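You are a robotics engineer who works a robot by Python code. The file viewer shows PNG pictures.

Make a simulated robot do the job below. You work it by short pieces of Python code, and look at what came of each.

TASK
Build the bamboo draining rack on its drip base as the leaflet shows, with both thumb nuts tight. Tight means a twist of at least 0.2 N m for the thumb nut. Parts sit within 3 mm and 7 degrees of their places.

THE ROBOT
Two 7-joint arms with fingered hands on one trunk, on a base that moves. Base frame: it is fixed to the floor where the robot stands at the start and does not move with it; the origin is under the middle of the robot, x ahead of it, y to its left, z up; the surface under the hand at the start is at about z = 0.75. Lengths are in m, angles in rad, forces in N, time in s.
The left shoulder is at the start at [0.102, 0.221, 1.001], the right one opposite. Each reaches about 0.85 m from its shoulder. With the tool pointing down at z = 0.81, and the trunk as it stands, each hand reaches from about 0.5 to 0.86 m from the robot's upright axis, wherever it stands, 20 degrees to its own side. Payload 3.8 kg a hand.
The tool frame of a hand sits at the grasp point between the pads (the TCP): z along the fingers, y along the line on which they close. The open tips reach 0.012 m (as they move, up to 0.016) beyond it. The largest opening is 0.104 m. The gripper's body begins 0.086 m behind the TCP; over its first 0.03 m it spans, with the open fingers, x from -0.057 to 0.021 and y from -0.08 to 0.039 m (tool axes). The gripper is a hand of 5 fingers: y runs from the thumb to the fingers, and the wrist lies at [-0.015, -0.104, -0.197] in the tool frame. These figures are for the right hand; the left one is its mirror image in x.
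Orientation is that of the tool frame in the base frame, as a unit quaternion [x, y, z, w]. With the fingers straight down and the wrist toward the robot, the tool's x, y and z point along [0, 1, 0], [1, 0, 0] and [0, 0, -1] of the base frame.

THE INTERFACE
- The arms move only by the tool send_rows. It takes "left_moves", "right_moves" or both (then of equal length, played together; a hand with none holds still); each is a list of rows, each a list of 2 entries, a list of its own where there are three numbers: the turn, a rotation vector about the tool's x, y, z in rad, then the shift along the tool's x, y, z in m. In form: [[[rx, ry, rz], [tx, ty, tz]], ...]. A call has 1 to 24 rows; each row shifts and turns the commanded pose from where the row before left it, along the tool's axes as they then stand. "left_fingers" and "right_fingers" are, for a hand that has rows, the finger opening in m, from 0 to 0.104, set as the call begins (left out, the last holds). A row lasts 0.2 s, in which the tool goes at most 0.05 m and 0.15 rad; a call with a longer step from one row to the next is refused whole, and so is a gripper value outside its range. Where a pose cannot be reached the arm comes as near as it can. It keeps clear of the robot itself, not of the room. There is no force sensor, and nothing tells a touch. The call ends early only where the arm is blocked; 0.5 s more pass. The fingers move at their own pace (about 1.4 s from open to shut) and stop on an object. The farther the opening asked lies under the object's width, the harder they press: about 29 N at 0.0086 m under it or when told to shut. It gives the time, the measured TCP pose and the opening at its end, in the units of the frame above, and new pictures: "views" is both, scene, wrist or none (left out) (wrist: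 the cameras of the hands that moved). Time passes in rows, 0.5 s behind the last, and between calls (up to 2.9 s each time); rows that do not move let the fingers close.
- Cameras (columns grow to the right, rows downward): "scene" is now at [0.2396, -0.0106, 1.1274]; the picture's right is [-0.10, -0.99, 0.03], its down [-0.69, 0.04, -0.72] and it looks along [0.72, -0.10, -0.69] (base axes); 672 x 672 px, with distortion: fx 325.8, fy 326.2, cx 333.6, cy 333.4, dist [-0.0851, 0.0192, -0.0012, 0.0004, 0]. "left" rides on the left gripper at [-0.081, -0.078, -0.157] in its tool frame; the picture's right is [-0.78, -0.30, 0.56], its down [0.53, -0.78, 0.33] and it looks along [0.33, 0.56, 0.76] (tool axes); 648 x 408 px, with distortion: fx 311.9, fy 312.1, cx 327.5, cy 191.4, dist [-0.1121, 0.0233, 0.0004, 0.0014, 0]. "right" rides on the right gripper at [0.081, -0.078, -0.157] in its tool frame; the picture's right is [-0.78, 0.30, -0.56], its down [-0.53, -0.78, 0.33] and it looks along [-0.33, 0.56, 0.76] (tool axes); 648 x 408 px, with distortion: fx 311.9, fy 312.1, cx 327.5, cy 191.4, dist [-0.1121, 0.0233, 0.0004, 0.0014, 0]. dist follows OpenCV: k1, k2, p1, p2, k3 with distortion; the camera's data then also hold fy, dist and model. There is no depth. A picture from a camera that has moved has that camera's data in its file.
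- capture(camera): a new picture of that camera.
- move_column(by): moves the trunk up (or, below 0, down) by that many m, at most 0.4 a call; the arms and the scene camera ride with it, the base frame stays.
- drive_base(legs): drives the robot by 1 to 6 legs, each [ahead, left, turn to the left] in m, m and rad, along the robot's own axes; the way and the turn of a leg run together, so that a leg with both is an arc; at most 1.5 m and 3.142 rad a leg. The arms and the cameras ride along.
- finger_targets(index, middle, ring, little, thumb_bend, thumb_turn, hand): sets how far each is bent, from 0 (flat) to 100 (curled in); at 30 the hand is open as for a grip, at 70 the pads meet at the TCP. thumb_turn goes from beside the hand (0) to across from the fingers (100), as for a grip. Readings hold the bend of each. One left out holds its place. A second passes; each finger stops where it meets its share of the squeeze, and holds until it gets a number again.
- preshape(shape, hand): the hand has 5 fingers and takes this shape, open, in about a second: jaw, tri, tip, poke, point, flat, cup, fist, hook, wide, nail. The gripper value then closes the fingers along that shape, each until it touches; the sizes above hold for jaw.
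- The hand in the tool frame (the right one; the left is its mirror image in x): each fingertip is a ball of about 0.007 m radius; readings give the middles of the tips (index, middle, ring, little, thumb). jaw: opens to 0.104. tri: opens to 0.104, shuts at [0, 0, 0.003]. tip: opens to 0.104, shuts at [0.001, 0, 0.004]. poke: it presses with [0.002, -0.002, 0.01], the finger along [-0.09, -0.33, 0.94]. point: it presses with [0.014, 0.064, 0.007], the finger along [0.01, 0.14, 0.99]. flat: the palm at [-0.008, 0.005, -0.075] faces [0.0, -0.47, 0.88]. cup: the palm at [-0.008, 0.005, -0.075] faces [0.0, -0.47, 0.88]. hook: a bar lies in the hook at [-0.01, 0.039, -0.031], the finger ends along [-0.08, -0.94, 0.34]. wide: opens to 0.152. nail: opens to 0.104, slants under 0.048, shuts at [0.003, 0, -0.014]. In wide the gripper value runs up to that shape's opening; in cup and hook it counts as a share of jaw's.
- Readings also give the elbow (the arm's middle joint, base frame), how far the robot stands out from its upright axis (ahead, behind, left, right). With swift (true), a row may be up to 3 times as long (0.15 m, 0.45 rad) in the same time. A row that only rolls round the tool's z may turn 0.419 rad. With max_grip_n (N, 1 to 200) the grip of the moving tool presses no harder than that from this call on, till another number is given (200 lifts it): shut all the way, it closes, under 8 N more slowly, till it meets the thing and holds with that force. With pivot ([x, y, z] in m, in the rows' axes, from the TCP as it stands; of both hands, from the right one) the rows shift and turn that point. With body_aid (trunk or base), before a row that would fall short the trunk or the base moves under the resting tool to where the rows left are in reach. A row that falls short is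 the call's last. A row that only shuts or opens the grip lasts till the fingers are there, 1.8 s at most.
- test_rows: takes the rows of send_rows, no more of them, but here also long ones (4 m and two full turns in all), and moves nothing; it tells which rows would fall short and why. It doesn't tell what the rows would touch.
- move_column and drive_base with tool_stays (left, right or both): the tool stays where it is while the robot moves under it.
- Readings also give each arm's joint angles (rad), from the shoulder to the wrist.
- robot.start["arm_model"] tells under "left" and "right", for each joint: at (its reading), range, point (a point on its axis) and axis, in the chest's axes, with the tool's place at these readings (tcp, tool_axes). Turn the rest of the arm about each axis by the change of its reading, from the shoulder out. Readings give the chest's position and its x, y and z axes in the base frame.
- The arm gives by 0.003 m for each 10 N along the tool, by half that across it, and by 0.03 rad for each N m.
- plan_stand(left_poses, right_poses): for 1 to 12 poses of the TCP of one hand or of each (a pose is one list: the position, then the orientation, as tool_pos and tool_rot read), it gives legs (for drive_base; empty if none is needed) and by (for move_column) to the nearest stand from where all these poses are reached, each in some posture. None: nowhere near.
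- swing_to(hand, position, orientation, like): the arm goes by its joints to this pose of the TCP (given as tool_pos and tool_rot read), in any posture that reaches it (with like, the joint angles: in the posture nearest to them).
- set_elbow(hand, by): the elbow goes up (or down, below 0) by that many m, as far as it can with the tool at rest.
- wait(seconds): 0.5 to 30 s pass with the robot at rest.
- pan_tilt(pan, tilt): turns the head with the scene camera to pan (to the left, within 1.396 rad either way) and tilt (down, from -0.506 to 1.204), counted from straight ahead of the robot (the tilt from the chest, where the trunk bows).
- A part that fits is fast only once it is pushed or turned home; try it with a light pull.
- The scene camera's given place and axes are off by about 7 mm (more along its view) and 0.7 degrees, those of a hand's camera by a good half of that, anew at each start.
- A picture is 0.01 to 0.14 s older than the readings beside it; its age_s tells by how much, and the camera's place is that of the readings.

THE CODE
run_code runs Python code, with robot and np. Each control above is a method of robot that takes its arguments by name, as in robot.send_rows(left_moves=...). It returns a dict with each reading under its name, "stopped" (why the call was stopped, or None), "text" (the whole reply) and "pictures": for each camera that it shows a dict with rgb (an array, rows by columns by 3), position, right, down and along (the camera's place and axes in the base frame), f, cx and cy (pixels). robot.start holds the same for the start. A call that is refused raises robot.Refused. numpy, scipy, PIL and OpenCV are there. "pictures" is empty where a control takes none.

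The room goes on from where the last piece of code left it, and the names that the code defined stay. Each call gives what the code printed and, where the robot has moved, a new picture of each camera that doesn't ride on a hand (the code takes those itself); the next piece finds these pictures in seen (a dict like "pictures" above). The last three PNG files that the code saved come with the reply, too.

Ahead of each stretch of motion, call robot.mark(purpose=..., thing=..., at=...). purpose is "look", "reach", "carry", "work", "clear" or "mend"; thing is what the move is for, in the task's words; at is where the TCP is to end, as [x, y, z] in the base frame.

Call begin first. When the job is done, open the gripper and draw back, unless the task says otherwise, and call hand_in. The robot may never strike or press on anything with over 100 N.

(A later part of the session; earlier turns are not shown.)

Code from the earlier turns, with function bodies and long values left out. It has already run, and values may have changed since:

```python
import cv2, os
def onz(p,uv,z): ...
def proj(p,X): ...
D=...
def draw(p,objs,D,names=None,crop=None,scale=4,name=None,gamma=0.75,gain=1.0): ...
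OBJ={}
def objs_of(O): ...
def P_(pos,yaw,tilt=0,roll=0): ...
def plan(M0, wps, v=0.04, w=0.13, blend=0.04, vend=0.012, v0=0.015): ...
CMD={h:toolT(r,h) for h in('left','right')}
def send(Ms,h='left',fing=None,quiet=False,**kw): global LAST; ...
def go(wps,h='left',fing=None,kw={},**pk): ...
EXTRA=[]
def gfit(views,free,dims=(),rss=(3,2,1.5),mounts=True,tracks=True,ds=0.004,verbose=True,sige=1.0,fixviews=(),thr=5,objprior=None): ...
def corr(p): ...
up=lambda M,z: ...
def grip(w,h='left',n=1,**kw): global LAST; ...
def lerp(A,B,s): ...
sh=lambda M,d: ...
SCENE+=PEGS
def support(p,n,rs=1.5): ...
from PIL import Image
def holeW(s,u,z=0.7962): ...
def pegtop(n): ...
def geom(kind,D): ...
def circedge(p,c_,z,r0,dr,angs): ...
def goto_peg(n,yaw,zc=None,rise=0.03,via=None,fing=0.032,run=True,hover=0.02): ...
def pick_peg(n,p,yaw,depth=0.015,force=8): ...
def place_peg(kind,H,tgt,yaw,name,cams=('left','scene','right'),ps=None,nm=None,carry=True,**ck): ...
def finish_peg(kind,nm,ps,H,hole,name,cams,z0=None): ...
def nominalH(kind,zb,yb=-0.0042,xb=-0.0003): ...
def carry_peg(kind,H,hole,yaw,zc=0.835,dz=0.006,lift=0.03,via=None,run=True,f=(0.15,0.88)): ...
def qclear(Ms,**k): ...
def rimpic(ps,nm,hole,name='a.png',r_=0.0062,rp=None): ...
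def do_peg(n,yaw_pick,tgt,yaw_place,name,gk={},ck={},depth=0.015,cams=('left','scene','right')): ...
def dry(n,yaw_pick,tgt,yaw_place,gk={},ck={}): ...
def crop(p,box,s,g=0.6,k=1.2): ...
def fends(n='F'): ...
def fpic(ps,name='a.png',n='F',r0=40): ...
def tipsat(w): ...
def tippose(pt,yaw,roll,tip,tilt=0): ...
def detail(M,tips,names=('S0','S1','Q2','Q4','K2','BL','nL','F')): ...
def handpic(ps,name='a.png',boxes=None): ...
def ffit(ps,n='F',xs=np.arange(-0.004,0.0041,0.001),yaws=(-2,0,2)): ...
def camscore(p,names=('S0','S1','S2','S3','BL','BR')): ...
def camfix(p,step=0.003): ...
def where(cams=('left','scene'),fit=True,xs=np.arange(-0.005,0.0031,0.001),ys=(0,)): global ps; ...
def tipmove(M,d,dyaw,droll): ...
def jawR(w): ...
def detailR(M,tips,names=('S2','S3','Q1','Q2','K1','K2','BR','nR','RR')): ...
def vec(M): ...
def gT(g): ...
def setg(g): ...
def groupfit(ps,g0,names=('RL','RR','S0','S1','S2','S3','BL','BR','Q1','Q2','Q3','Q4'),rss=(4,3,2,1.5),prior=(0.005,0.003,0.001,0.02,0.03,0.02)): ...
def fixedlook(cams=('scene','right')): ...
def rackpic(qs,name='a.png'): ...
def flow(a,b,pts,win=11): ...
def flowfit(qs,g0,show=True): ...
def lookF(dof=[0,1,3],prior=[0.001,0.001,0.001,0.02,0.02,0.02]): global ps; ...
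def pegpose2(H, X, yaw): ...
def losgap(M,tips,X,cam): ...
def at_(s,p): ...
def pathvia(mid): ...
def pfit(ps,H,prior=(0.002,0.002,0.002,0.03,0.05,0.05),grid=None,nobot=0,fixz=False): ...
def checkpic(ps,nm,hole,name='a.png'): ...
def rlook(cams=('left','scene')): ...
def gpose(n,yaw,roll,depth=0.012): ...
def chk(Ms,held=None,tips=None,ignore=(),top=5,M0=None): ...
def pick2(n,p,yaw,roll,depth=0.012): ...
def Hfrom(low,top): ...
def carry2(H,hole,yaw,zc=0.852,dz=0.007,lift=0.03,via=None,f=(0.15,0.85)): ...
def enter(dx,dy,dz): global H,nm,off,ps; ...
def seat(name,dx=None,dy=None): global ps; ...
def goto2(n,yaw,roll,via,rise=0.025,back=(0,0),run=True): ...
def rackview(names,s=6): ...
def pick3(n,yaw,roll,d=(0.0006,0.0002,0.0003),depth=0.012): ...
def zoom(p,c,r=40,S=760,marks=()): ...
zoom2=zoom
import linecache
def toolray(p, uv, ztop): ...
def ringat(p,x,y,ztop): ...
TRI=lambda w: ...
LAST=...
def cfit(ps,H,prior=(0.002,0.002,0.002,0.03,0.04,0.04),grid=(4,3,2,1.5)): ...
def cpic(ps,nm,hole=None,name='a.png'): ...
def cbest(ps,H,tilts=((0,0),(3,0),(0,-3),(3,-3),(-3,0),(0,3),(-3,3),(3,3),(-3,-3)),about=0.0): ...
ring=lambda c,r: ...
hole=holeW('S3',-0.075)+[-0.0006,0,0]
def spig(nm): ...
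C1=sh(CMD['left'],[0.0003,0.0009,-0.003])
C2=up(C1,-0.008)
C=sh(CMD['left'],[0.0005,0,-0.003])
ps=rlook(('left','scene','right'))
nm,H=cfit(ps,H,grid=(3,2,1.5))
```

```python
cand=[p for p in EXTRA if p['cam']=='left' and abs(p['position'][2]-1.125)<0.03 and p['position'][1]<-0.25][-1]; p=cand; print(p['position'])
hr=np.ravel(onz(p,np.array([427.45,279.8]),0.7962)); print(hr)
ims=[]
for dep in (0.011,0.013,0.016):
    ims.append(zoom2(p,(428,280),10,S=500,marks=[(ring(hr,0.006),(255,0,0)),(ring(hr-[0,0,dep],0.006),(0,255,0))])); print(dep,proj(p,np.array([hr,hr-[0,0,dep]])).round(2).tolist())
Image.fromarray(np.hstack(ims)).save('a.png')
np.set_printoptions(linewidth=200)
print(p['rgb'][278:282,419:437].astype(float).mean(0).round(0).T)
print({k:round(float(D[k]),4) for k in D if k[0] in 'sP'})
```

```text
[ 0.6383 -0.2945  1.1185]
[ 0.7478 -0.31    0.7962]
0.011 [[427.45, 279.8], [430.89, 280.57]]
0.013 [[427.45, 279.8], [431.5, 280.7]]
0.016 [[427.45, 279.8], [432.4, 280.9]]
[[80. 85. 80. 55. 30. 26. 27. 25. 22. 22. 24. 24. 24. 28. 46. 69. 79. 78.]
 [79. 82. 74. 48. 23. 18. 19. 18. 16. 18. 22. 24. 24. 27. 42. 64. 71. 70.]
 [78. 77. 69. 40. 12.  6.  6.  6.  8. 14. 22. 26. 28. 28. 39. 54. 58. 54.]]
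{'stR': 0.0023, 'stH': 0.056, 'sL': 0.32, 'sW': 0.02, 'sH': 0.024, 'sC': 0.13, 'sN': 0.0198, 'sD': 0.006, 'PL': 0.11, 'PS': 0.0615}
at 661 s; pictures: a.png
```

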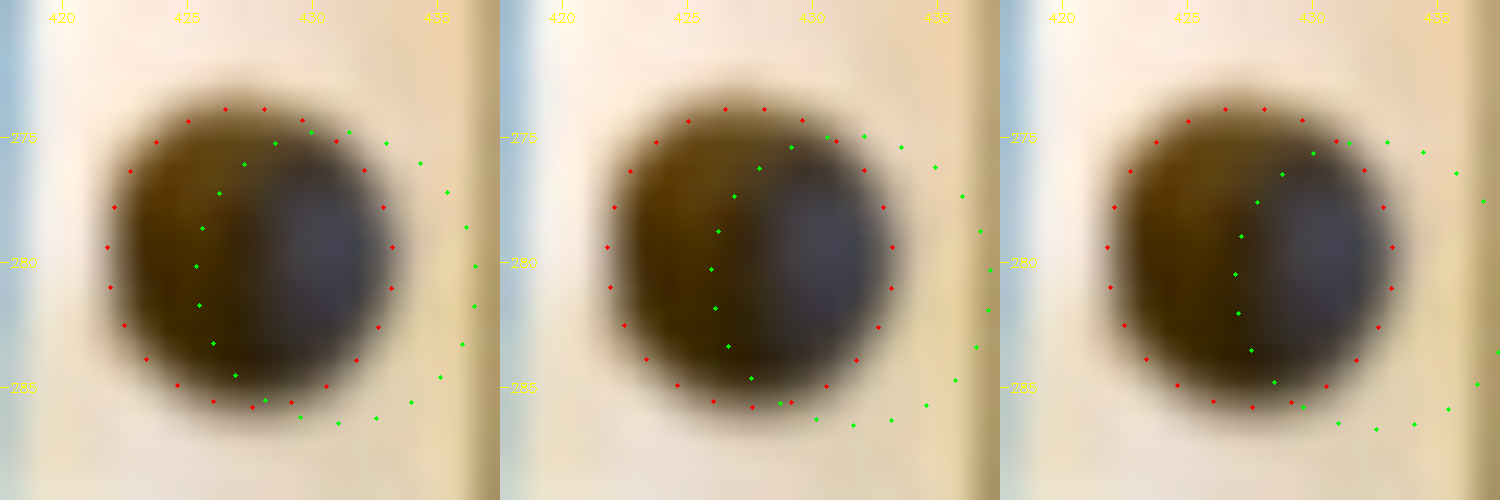

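```python
ks=sorted([k for k in linecache.cache if k.startswith('code') and k[4:].isdigit()],key=lambda k:int(k[4:])); print(len(ks),ks[-1])
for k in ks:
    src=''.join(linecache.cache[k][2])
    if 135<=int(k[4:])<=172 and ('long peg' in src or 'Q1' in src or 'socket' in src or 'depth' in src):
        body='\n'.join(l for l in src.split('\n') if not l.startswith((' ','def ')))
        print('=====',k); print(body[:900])
```

```text
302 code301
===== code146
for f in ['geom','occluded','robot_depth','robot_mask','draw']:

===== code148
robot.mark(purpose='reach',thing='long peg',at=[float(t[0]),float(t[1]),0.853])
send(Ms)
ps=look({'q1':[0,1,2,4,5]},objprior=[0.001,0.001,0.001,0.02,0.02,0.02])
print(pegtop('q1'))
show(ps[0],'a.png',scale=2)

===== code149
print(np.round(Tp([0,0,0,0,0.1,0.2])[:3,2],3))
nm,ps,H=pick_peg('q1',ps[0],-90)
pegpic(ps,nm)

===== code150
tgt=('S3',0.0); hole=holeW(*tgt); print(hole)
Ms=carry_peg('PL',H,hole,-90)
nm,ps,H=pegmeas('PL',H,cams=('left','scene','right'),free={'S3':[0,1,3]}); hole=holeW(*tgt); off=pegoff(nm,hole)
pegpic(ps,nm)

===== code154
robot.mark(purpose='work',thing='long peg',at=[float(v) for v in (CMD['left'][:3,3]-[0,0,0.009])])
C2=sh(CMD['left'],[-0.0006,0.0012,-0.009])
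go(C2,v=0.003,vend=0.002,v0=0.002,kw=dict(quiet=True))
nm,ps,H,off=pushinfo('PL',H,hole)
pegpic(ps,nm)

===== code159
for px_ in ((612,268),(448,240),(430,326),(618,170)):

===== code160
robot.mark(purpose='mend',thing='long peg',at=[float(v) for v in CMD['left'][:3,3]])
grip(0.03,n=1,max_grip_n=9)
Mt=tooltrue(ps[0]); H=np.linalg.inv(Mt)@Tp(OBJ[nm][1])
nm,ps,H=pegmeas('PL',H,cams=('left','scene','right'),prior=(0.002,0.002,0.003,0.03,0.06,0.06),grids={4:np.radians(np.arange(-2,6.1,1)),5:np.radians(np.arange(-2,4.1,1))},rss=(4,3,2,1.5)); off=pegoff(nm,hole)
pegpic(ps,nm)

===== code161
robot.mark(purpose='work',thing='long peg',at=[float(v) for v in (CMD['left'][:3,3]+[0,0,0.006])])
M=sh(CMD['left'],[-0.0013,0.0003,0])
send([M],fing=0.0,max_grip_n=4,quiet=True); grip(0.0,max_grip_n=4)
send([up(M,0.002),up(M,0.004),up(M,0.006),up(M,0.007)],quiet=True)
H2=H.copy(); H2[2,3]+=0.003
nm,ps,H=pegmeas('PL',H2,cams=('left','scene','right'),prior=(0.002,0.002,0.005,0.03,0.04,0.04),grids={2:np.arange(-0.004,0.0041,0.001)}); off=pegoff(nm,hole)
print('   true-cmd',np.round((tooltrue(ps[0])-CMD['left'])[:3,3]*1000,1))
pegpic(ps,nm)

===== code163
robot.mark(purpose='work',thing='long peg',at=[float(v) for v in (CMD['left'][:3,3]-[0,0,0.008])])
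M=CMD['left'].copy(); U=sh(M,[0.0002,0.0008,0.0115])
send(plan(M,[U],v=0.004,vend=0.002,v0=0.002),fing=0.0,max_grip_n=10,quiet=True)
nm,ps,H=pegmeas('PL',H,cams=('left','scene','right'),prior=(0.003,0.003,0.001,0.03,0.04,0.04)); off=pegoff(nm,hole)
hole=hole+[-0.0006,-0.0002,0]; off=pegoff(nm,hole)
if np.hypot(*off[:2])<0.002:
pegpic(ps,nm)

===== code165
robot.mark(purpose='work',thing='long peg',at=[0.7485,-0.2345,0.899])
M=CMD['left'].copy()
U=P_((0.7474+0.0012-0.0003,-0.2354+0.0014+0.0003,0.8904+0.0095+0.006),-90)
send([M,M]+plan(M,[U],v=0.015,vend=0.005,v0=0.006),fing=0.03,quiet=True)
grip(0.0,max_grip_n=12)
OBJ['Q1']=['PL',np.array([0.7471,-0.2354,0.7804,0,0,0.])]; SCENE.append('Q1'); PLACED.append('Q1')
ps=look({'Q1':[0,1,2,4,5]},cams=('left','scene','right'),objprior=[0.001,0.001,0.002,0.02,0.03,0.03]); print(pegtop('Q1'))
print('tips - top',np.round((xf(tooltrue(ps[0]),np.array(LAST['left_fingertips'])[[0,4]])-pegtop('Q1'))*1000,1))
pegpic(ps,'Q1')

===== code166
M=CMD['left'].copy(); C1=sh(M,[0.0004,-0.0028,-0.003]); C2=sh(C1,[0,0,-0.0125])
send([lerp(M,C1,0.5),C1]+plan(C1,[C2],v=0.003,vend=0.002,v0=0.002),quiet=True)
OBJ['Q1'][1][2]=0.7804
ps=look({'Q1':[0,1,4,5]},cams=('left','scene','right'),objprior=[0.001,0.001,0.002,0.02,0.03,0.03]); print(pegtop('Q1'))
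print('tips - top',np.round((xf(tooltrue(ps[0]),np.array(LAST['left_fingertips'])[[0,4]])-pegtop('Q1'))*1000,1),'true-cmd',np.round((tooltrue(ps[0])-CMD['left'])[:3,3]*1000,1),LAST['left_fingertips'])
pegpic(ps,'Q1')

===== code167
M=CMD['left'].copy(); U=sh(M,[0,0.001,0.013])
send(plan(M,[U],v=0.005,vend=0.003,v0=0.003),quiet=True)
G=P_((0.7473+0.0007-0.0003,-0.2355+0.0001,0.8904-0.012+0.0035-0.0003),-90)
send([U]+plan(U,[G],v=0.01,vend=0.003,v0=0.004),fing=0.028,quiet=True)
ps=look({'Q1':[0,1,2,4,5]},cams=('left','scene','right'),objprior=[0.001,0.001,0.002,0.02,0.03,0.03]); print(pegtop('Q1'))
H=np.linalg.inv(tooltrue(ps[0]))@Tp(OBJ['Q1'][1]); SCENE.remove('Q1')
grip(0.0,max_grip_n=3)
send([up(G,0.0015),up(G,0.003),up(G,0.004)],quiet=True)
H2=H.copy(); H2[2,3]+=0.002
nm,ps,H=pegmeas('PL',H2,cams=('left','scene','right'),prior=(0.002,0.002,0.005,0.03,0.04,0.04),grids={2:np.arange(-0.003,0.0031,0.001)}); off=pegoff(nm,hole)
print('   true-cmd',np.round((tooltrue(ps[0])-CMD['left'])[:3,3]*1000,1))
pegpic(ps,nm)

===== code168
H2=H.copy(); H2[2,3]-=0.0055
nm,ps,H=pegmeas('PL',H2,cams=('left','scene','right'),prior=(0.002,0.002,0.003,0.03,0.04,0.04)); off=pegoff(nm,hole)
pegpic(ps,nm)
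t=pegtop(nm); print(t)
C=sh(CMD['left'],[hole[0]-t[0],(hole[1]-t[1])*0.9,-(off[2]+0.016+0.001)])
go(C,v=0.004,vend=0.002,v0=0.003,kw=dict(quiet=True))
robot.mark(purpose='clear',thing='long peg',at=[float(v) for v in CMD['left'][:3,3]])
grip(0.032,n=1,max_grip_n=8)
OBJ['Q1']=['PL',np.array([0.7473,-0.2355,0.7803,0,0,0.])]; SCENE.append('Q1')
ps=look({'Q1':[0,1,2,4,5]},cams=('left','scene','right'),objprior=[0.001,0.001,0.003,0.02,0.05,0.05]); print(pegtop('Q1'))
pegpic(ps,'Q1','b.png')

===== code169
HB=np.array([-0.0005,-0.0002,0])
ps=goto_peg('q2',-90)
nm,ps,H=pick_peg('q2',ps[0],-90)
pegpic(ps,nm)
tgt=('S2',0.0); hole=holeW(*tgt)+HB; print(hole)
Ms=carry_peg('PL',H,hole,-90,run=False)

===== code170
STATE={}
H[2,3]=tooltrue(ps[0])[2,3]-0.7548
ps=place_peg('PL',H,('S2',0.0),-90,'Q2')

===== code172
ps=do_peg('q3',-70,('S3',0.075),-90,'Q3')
at 661 s; pictures: none, as the robot has not moved
```

```python
hs={'S0m':holeW('S0',0.0),'S0r':holeW('S0',-0.075),'S1l':holeW('S1',0.075),'S1m':holeW('S1',0),'S0l':holeW('S0',0.075),'S3r':holeW('S3',-0.075)}
occ={'S0m':'K7','S0r':'K6','S1l':'K5','S1m':'K4','S0l':'K3','S3r':'zz'}
C_=[]
for i,p in enumerate(EXTRA):
    if p['cam']!='left' or 'objs' not in p or 'Q1' not in p['objs']: continue
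    for k,h_ in hs.items():
        if occ[k] in p['objs']: continue
        d=p['position']-h_; ang=np.degrees(np.arctan2(np.hypot(d[0],d[1]),d[2])); uv=proj(p,h_[None])[0]
        if 3<ang<27 and 20<uv[0]<628 and 20<uv[1]<388 and np.linalg.norm(d)<0.25: C_.append((round(np.linalg.norm(d),3),round(ang,1),k,i,np.round(uv)))
print(len(C_)); 
for c in C_[-40:]: print(c)
```

```text
33
(np.float64(0.239), np.float64(4.3), 'S1l', 323, array([571., 309.]))
(np.float64(0.238), np.float64(4.7), 'S1l', 332, array([579., 320.]))
(np.float64(0.247), np.float64(16.7), 'S1m', 332, array([508., 217.]))
(np.float64(0.249), np.float64(16.7), 'S0m', 348, array([501., 212.]))
(np.float64(0.241), np.float64(7.4), 'S1l', 348, array([497., 345.]))
(np.float64(0.239), np.float64(4.3), 'S0l', 348, array([569., 312.]))
(np.float64(0.247), np.float64(19.3), 'S1l', 364, array([508., 206.]))
(np.float64(0.245), np.float64(19.1), 'S1l', 380, array([448., 246.]))
(np.float64(0.244), np.float64(18.4), 'S0l', 380, array([508., 212.]))
(np.float64(0.209), np.float64(3.2), 'S0r', 387, array([526., 322.]))
(np.float64(0.204), np.float64(3.8), 'S0r', 390, array([523., 314.]))
(np.float64(0.198), np.float64(3.7), 'S0r', 393, array([523., 317.]))
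(np.float64(0.192), np.float64(3.5), 'S0r', 396, array([524., 317.]))
(np.float64(0.185), np.float64(3.4), 'S0r', 399, array([526., 317.]))
(np.float64(0.216), np.float64(16.0), 'S0r', 406, array([442., 282.]))
(np.float64(0.206), np.float64(16.3), 'S0r', 409, array([440., 284.]))
(np.float64(0.195), np.float64(17.6), 'S0r', 412, array([434., 276.]))
(np.float64(0.209), np.float64(9.2), 'S1l', 419, array([484., 304.]))
(np.float64(0.214), np.float64(15.1), 'S0l', 419, array([504., 227.]))
(np.float64(0.205), np.float64(8.8), 'S1l', 422, array([488., 300.]))
(np.float64(0.211), np.float64(15.9), 'S0l', 422, array([508., 221.]))
(np.float64(0.199), np.float64(8.8), 'S1l', 425, array([488., 299.]))
(np.float64(0.205), np.float64(16.2), 'S0l', 425, array([508., 219.]))
(np.float64(0.168), np.float64(25.6), 'S0l', 428, array([434., 328.]))
(np.float64(0.148), np.float64(23.3), 'S0l', 433, array([393., 350.]))
(np.float64(0.146), np.float64(26.5), 'S0l', 437, array([413., 357.]))
(np.float64(0.149), np.float64(22.3), 'S0l', 439, array([402., 365.]))
(np.float64(0.192), np.float64(23.3), 'S3r', 447, array([382., 225.]))
(np.float64(0.195), np.float64(22.2), 'S3r', 467, array([395., 239.]))
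(np.float64(0.218), np.float64(16.0), 'S0m', 519, array([442., 363.]))
(np.float64(0.233), np.float64(25.5), 'S0r', 519, array([378., 264.]))
(np.float64(0.205), np.float64(17.3), 'S0m', 522, array([436., 367.]))
(np.float64(0.198), np.float64(18.0), 'S0m', 524, array([430., 367.]))
at 661 s; pictures: none, as the robot has not moved
```

```python
def holecentre(p,h_):
    uv=proj(p,h_[None])[0]; r=16; x0,y0=int(uv[0]-r),int(uv[1]-r); g=p['rgb'][y0:y0+2*r,x0:x0+2*r].astype(np.float32).mean(2); g=cv2.resize(g,None,fx=4,fy=4,interpolation=cv2.INTER_CUBIC)
    best=None
    for dx in np.arange(-0.004,0.0041,0.00025):
        for dy in np.arange(-0.004,0.0041,0.00025):
            c=h_+[dx,dy,0]; a=(proj(p,ring(c,0.0054))-[x0,y0]+0.5)*4; b=(proj(p,ring(c,0.0066))-[x0,y0]+0.5)*4
            a=a.astype(int).clip(0,8*r-1); b=b.astype(int).clip(0,8*r-1); s=(g[b[:,1],b[:,0]]-g[a[:,1],a[:,0]]).mean()
            if best is None or s>best[0]: best=(s,c)
    return best[1]
ims=[]
for k,i in [('S0r',399),('S0r',412),('S1l',425),('S0l',425),('S0l',433),('S0l',439),('S3r',447),('S0m',524)]:
    p=EXTRA[i]; c=holecentre(p,hs[k]); uv=proj(p,c[None])[0]; r=15; x0,y0=int(uv[0]-r),int(uv[1]-r); S=480; s=S/(2*r)
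    im=p['rgb'][y0:y0+2*r,x0:x0+2*r].astype(float); im=cv2.resize((255*(im/np.percentile(im,60)).clip(0,1)**0.8).astype(np.uint8),(S,S),interpolation=cv2.INTER_CUBIC)
    for Q,col in[(ring(c,0.006),(255,0,0)),(ring(c-[0,0,0.016],0.006),(0,255,0)),(ring(c-[0,0,0.020],0.006),(0,200,255))]:
        for u in proj(p,Q): cv2.circle(im,(int((u[0]-x0+0.5)*s),int((u[1]-y0+0.5)*s)),2,col,-1)
    cv2.putText(im,'%s %d'%(k,i),(5,20),0,0.6,(0,0,255),2); ims.append(im)
Image.fromarray(np.vstack([np.hstack(ims[:4]),np.hstack(ims[4:])])).save('a.png')
```

```text
at 661 s; pictures: a.png
```

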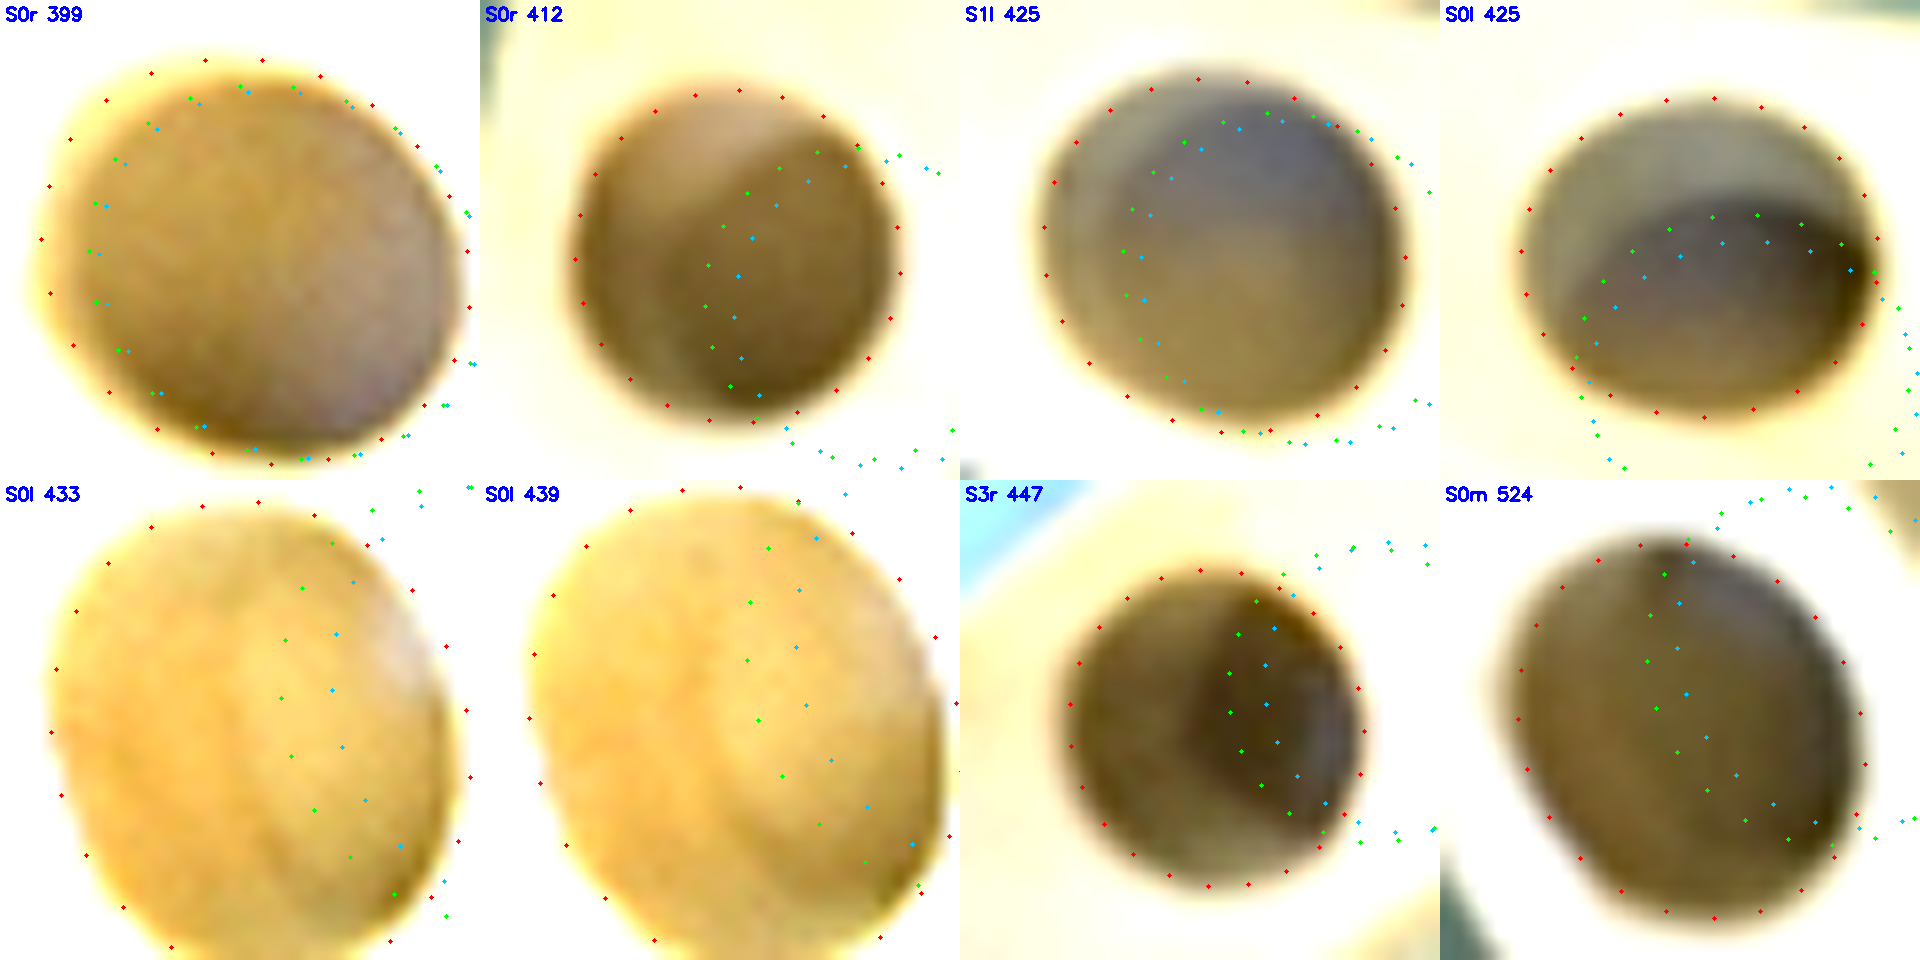

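```python
OBJ['cupP']=['cup',OBJ[nm][1].copy()]; SCENE.append('cupP')
M=CMD['left'].copy(); E=P_((0.66,-0.10,1.02),-80)
Ms=plan(M,[up(M,0.055),P_((0.735,-0.29,0.975),-62),E],v=0.04,w=0.13,blend=0.02,vend=0.01,v0=0.008)
o,ok=chk(Ms,tips=TRI(0.072),top=4)
if ok and o[0][0]>3:
    robot.mark(purpose='clear',thing='cup',at=[float(v) for v in E[:3,3]])
    grip(0.072,n=1); send(Ms)
    ps=rlook(('left','scene','right'))
    gfit(ps,{'cupP':[0,1,2,4,5]},mounts=False,tracks=False,ds=0.002,thr=3,verbose=False,rss=(4,3,2,1.5),objprior=[0.002,0.002,0.002,0.03,0.05,0.05])
    print(OBJ['cupP'][1][:3],np.degrees(OBJ['cupP'][1][3:]),[support(p,'cupP') for p in ps]); spig('cupP'); cpic(ps,'cupP',hole)
    Image.fromarray(ps[0]['rgb']).resize((1296,816),Image.BICUBIC).save('b.png')
```

```text
clearance mm [(7.9, 'cupP', 'f2', 0.0), (25.7, 'Q2', 'th', 0.03), (29.0, 'Q1', 'th', 0.0), (34.4, 'K1', 'th', 0.0)]
  11 rows; every row is in reach
t 662.3 stopped None | p [ 0.747  -0.3149  0.8649] yaw -60.18 pitch 0.88 roll 2.49 | dev mm [0.6 0.2 1. ] rot mrad [-8.3 -1.3 -3.2] | w 0.0721 elbow [0.594, 0.0823, 1.1091] q [1.705, 0.429, -1.691, 1.456, 1.293, -0.846, 0.377]
[[-0.0083, 0.042, 0.0046], [0.0091, 0.0429, 0.0046], [0.025, -0.0064, -0.0558], [0.0367, -0.0077, -0.0632], [-0.0003, -0.0433, 0.003]]
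["left joints allow a turn about the tool's z of: [2.793, -3.316]"]
t 665.0 stopped None | p [ 0.6603 -0.1     1.0208] yaw -80.02 pitch -0.25 roll 0.21 | dev mm [0.3 0.  0.8] rot mrad [-3.6 -4.3 -0.3] | w 0.0722 elbow [0.5031, 0.2871, 1.1406] q [1.817, 1.208, -1.372, 2.051, 1.876, -1.166, -0.251]
  scores [0.85, 0.94, 0.92] [-0.0083, 0.042, 0.0046] [-0.0003, -0.0433, 0.003]
[ 0.7477 -0.3102  0.8009] [0.     0.1286 0.0058] [(0.84, 212), (0.98, 357), (0.97, 373)]
   spigot tip - hole mm [ -0.24  -0.26 -12.96] body bottom over slat 4.7
at 665 s; pictures: scene, a.png, b.png
```

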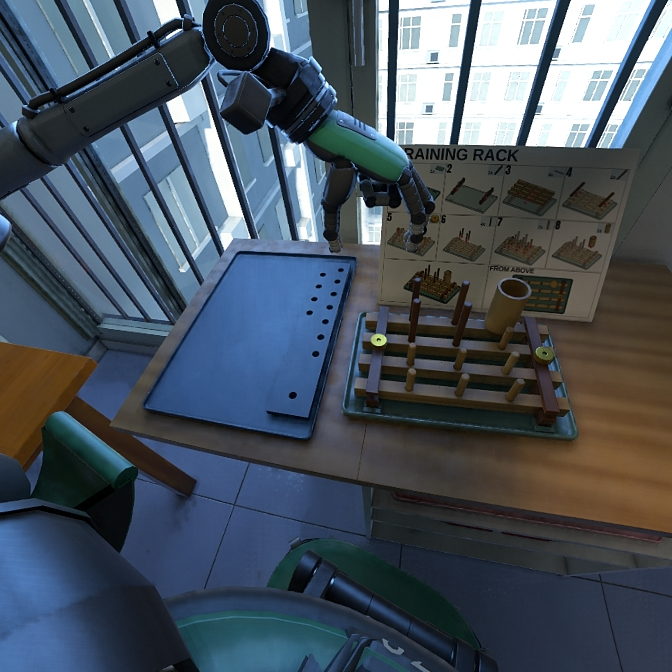

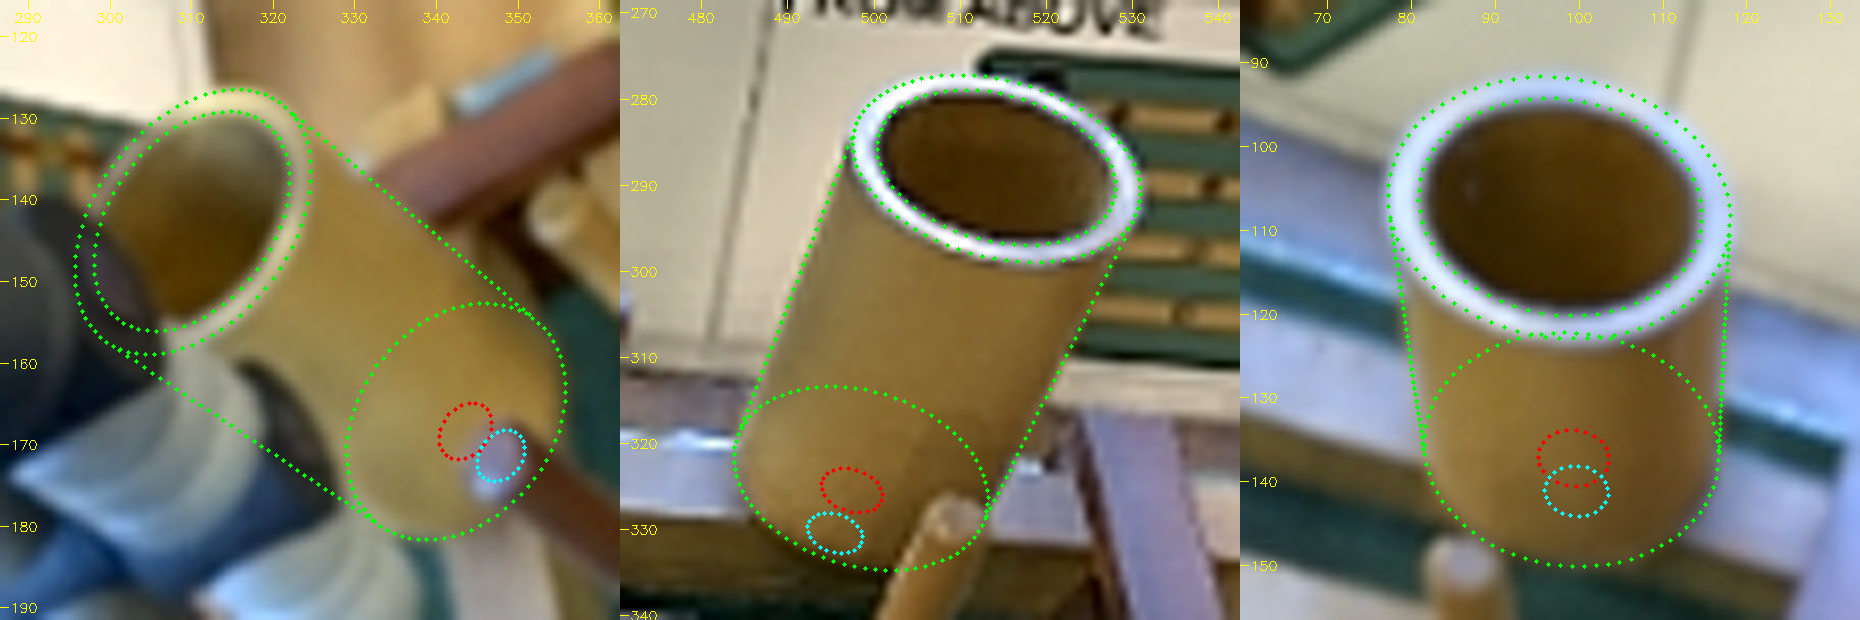

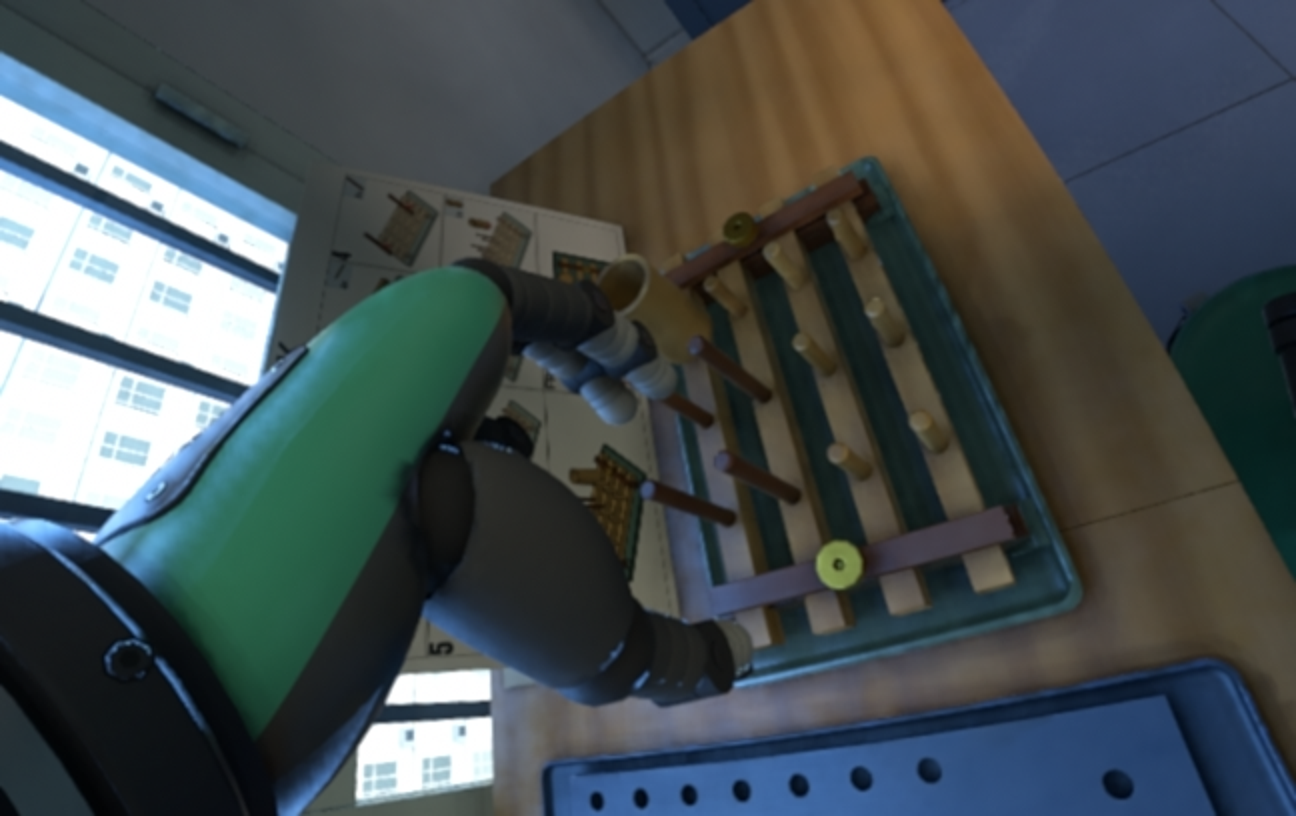

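```python
D['nobot']=1
for p in ps: p['objs']=list(SCENE)
names=['Q1','Q2','Q3','Q4','K1','K2','K3','K4','K5','K6','K7']
for n in names:
    if n[0]=='K': OBJ[n][1][2]=0.7817
    OBJ[n][1][3:]=0
gfit(ps,{n:[0,1,2,4,5] for n in names},mounts=False,tracks=False,ds=0.002,thr=3,verbose=False,rss=(3,2,1.5),objprior=[0.001,0.001,0.002,0.02,0.04,0.04])
for n in names: print(n,'top',np.round(pegtop(n),4),'tilt',np.round(np.degrees(OBJ[n][1][4:]),1),[support(p,n)[0] for p in ps])
for n in ['base','RR','RL','S0','S1','S2','S3','BR','BL','nL','nR']: print(n,np.round(OBJ[n][1][:3],4),np.round(np.degrees(OBJ[n][1][3:]),1),[support(p,n) for p in ps])
ob=objs_of({k:OBJ[k] for k in SCENE})
a=draw(ps[1],ob,D,crop=(335,268,590,445),scale=6,gamma=0.65); Image.fromarray(a).save('a.png')
zoom(ps[1],'b.png',(335,268,590,445),6,gamma=0.65,step=0)
zoom(ps[0],'c.png',(290,70,550,350),4.5,gamma=0.6,gain=1.15,step=0);
```

```text
Q1 top [ 0.747  -0.2355  0.8914] tilt [0.2 0. ] [0.86, 0.9, 0.88]
Q2 top [ 0.6997 -0.2354  0.8913] tilt [ 0.3 -0.2] [0.77, 0.89, 0.78]
Q3 top [ 0.7465 -0.1602  0.8912] tilt [ 0.2 -0. ] [0.89, 0.84, 0]
Q4 top [ 0.6993 -0.161   0.8913] tilt [0.8 0.2] [0.78, 0.93, 0]
K1 top [ 0.7005 -0.31    0.8433] tilt [ 0. -1.] [0.92, 0.85, 0.77]
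K2 top [ 0.6526 -0.3111  0.8428] tilt [ 0.6 -0.8] [0.75, 0.85, 0.72]
K3 top [ 0.6034 -0.1614  0.8424] tilt [ 0.2 -0.5] [0.71, 0.88, 0]
K4 top [ 0.6516 -0.2359  0.8429] tilt [ 0.6 -0.3] [0.79, 0.87, 0.83]
K5 top [ 0.6508 -0.1601  0.8434] tilt [ 0.6 -0.9] [0.8, 0.86, 0]
K6 top [ 0.6048 -0.3103  0.8448] tilt [ 0.5 -1.6] [0.61, 0.84, 0.84]
K7 top [ 0.6041 -0.2364  0.8429] tilt [ 0.5 -0.2] [0.74, 0.87, 0.83]
base [ 0.6752 -0.2364  0.7602] [0.7 0.  0. ] [(0.41, 111), (0.82, 118), (0.62, 68)]
RR [ 0.6765 -0.3664  0.7602] [0.8 0.  0. ] [(0.8, 107), (0.72, 108), (0.57, 115)]
RL [ 0.6726 -0.106   0.7602] [1. 0. 0.] [(0.4, 93), (0.75, 61), (0, 0)]
S0 [ 0.6034 -0.2369  0.7719] [90.6  0.1  0.1] [(0.72, 448), (0.97, 458), (0.91, 249)]
S1 [ 0.6512 -0.2358  0.7717] [90.5  0.1 -0. ] [(0.95, 439), (0.98, 414), (0.97, 263)]
S2 [ 0.6992 -0.2353  0.772 ] [90.7  0.  -0.6] [(0.97, 429), (0.99, 395), (0.97, 298)]
S3 [ 0.7474 -0.2349  0.772 ] [90.8 -0.1 -1.3] [(0.94, 302), (0.88, 347), (0.88, 244)]
BR [ 0.677  -0.365   0.7975] [ 0.3 -0.  -0. ] [(0.91, 238), (0.95, 287), (0.83, 273)]
BL [ 0.6731 -0.1062  0.7962] [179.6   0.    0. ] [(0.62, 257), (0.83, 269), (0, 0)]
nL [ 0.6737 -0.1059  0.8046] [3.2 0.  0. ] [(0.87, 114), (0.89, 116), (0, 0)]
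nR [ 0.6766 -0.3658  0.8045] [3.4 0.  0. ] [(0.84, 115), (0.92, 116), (0.83, 115)]
at 665 s; pictures: a.png, b.png, c.png
```

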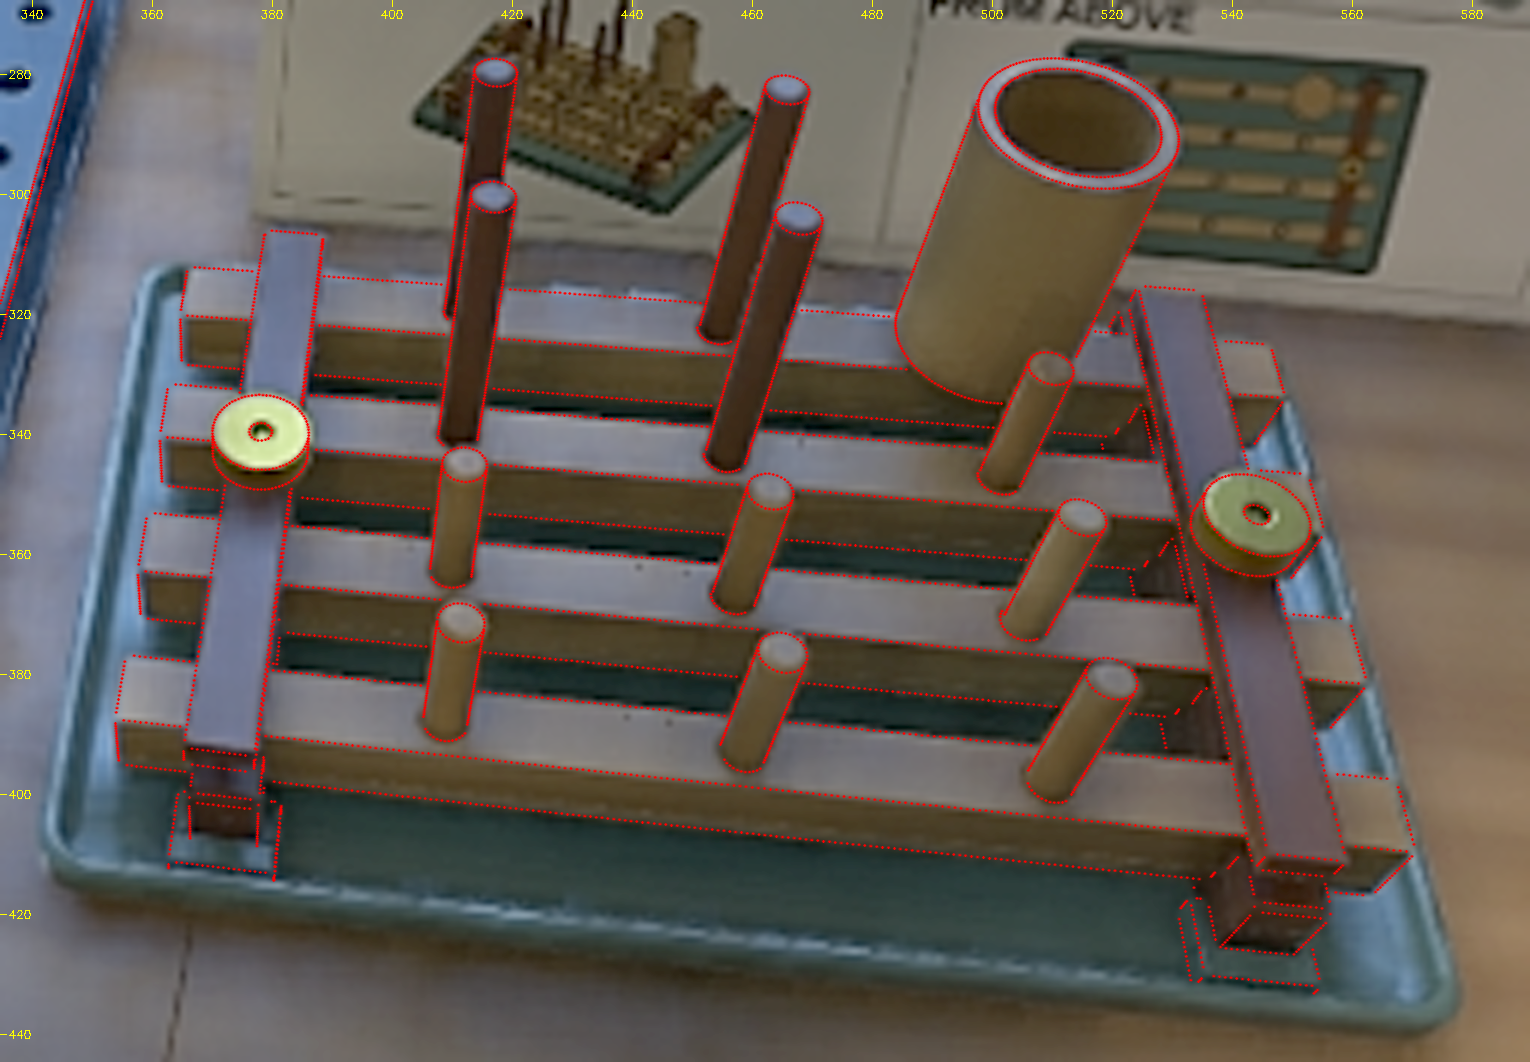

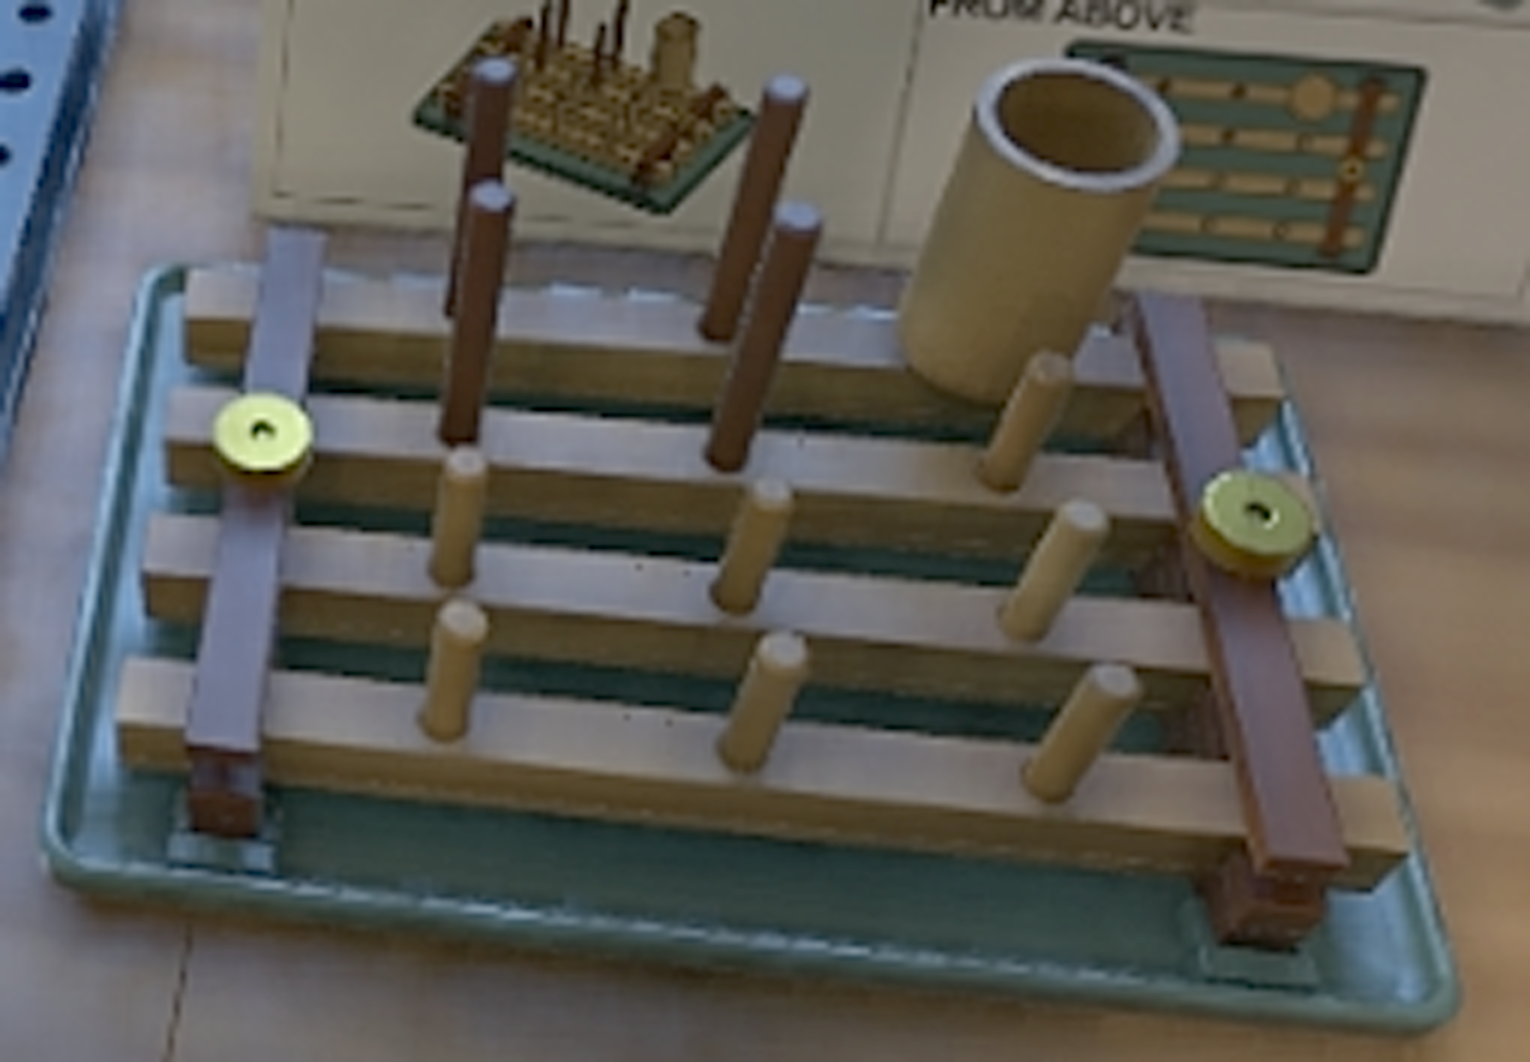

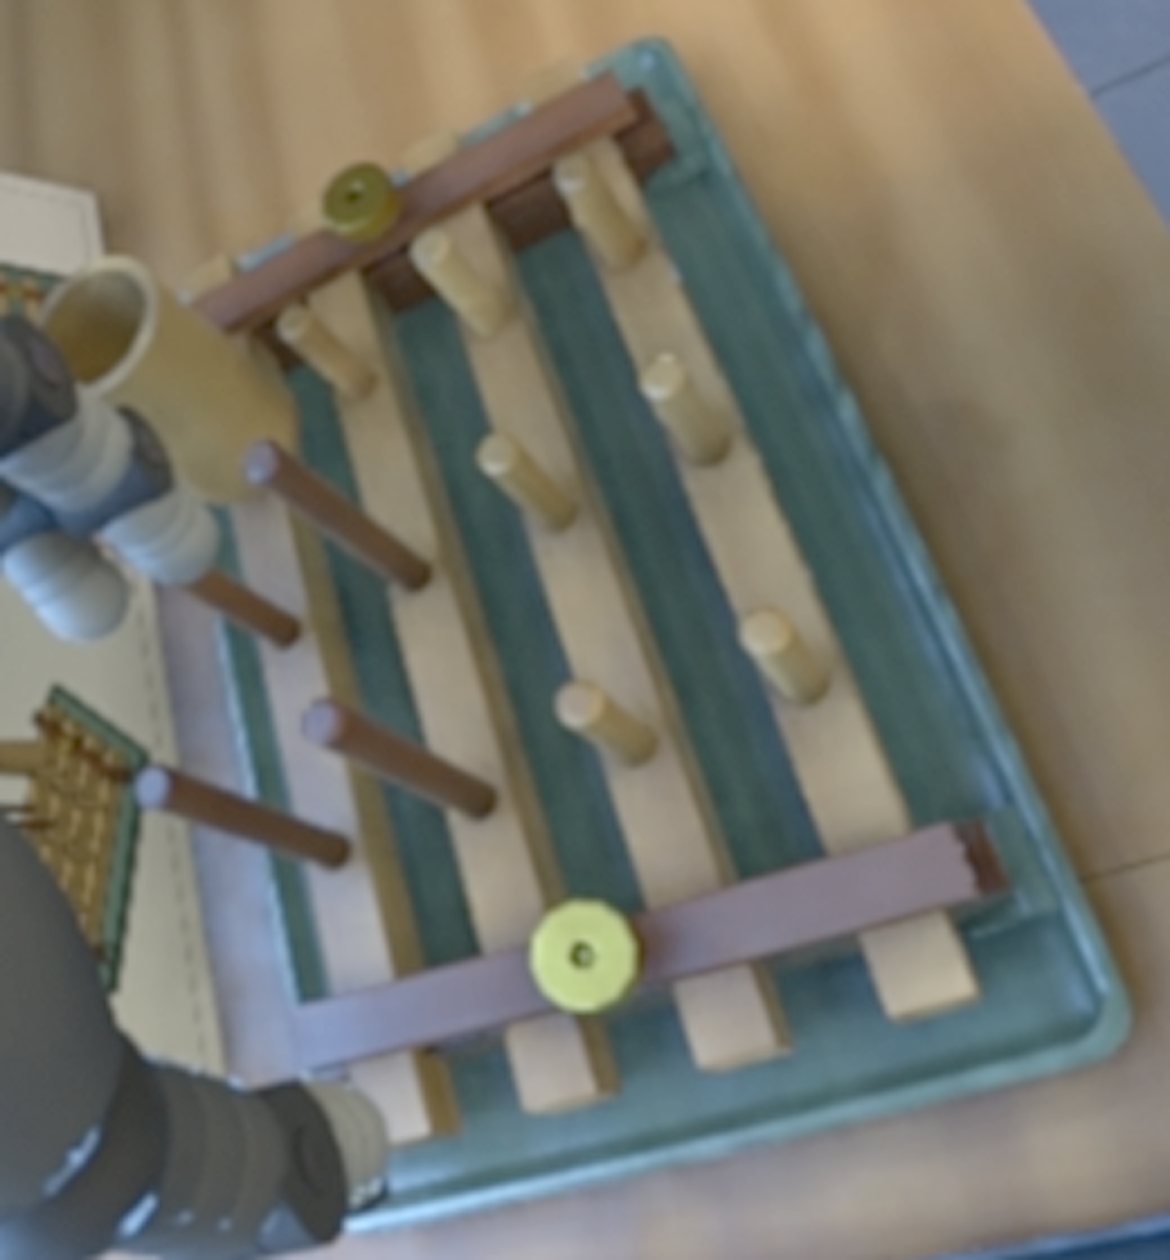

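Request:
hand_in()

```text
Handed in.
```

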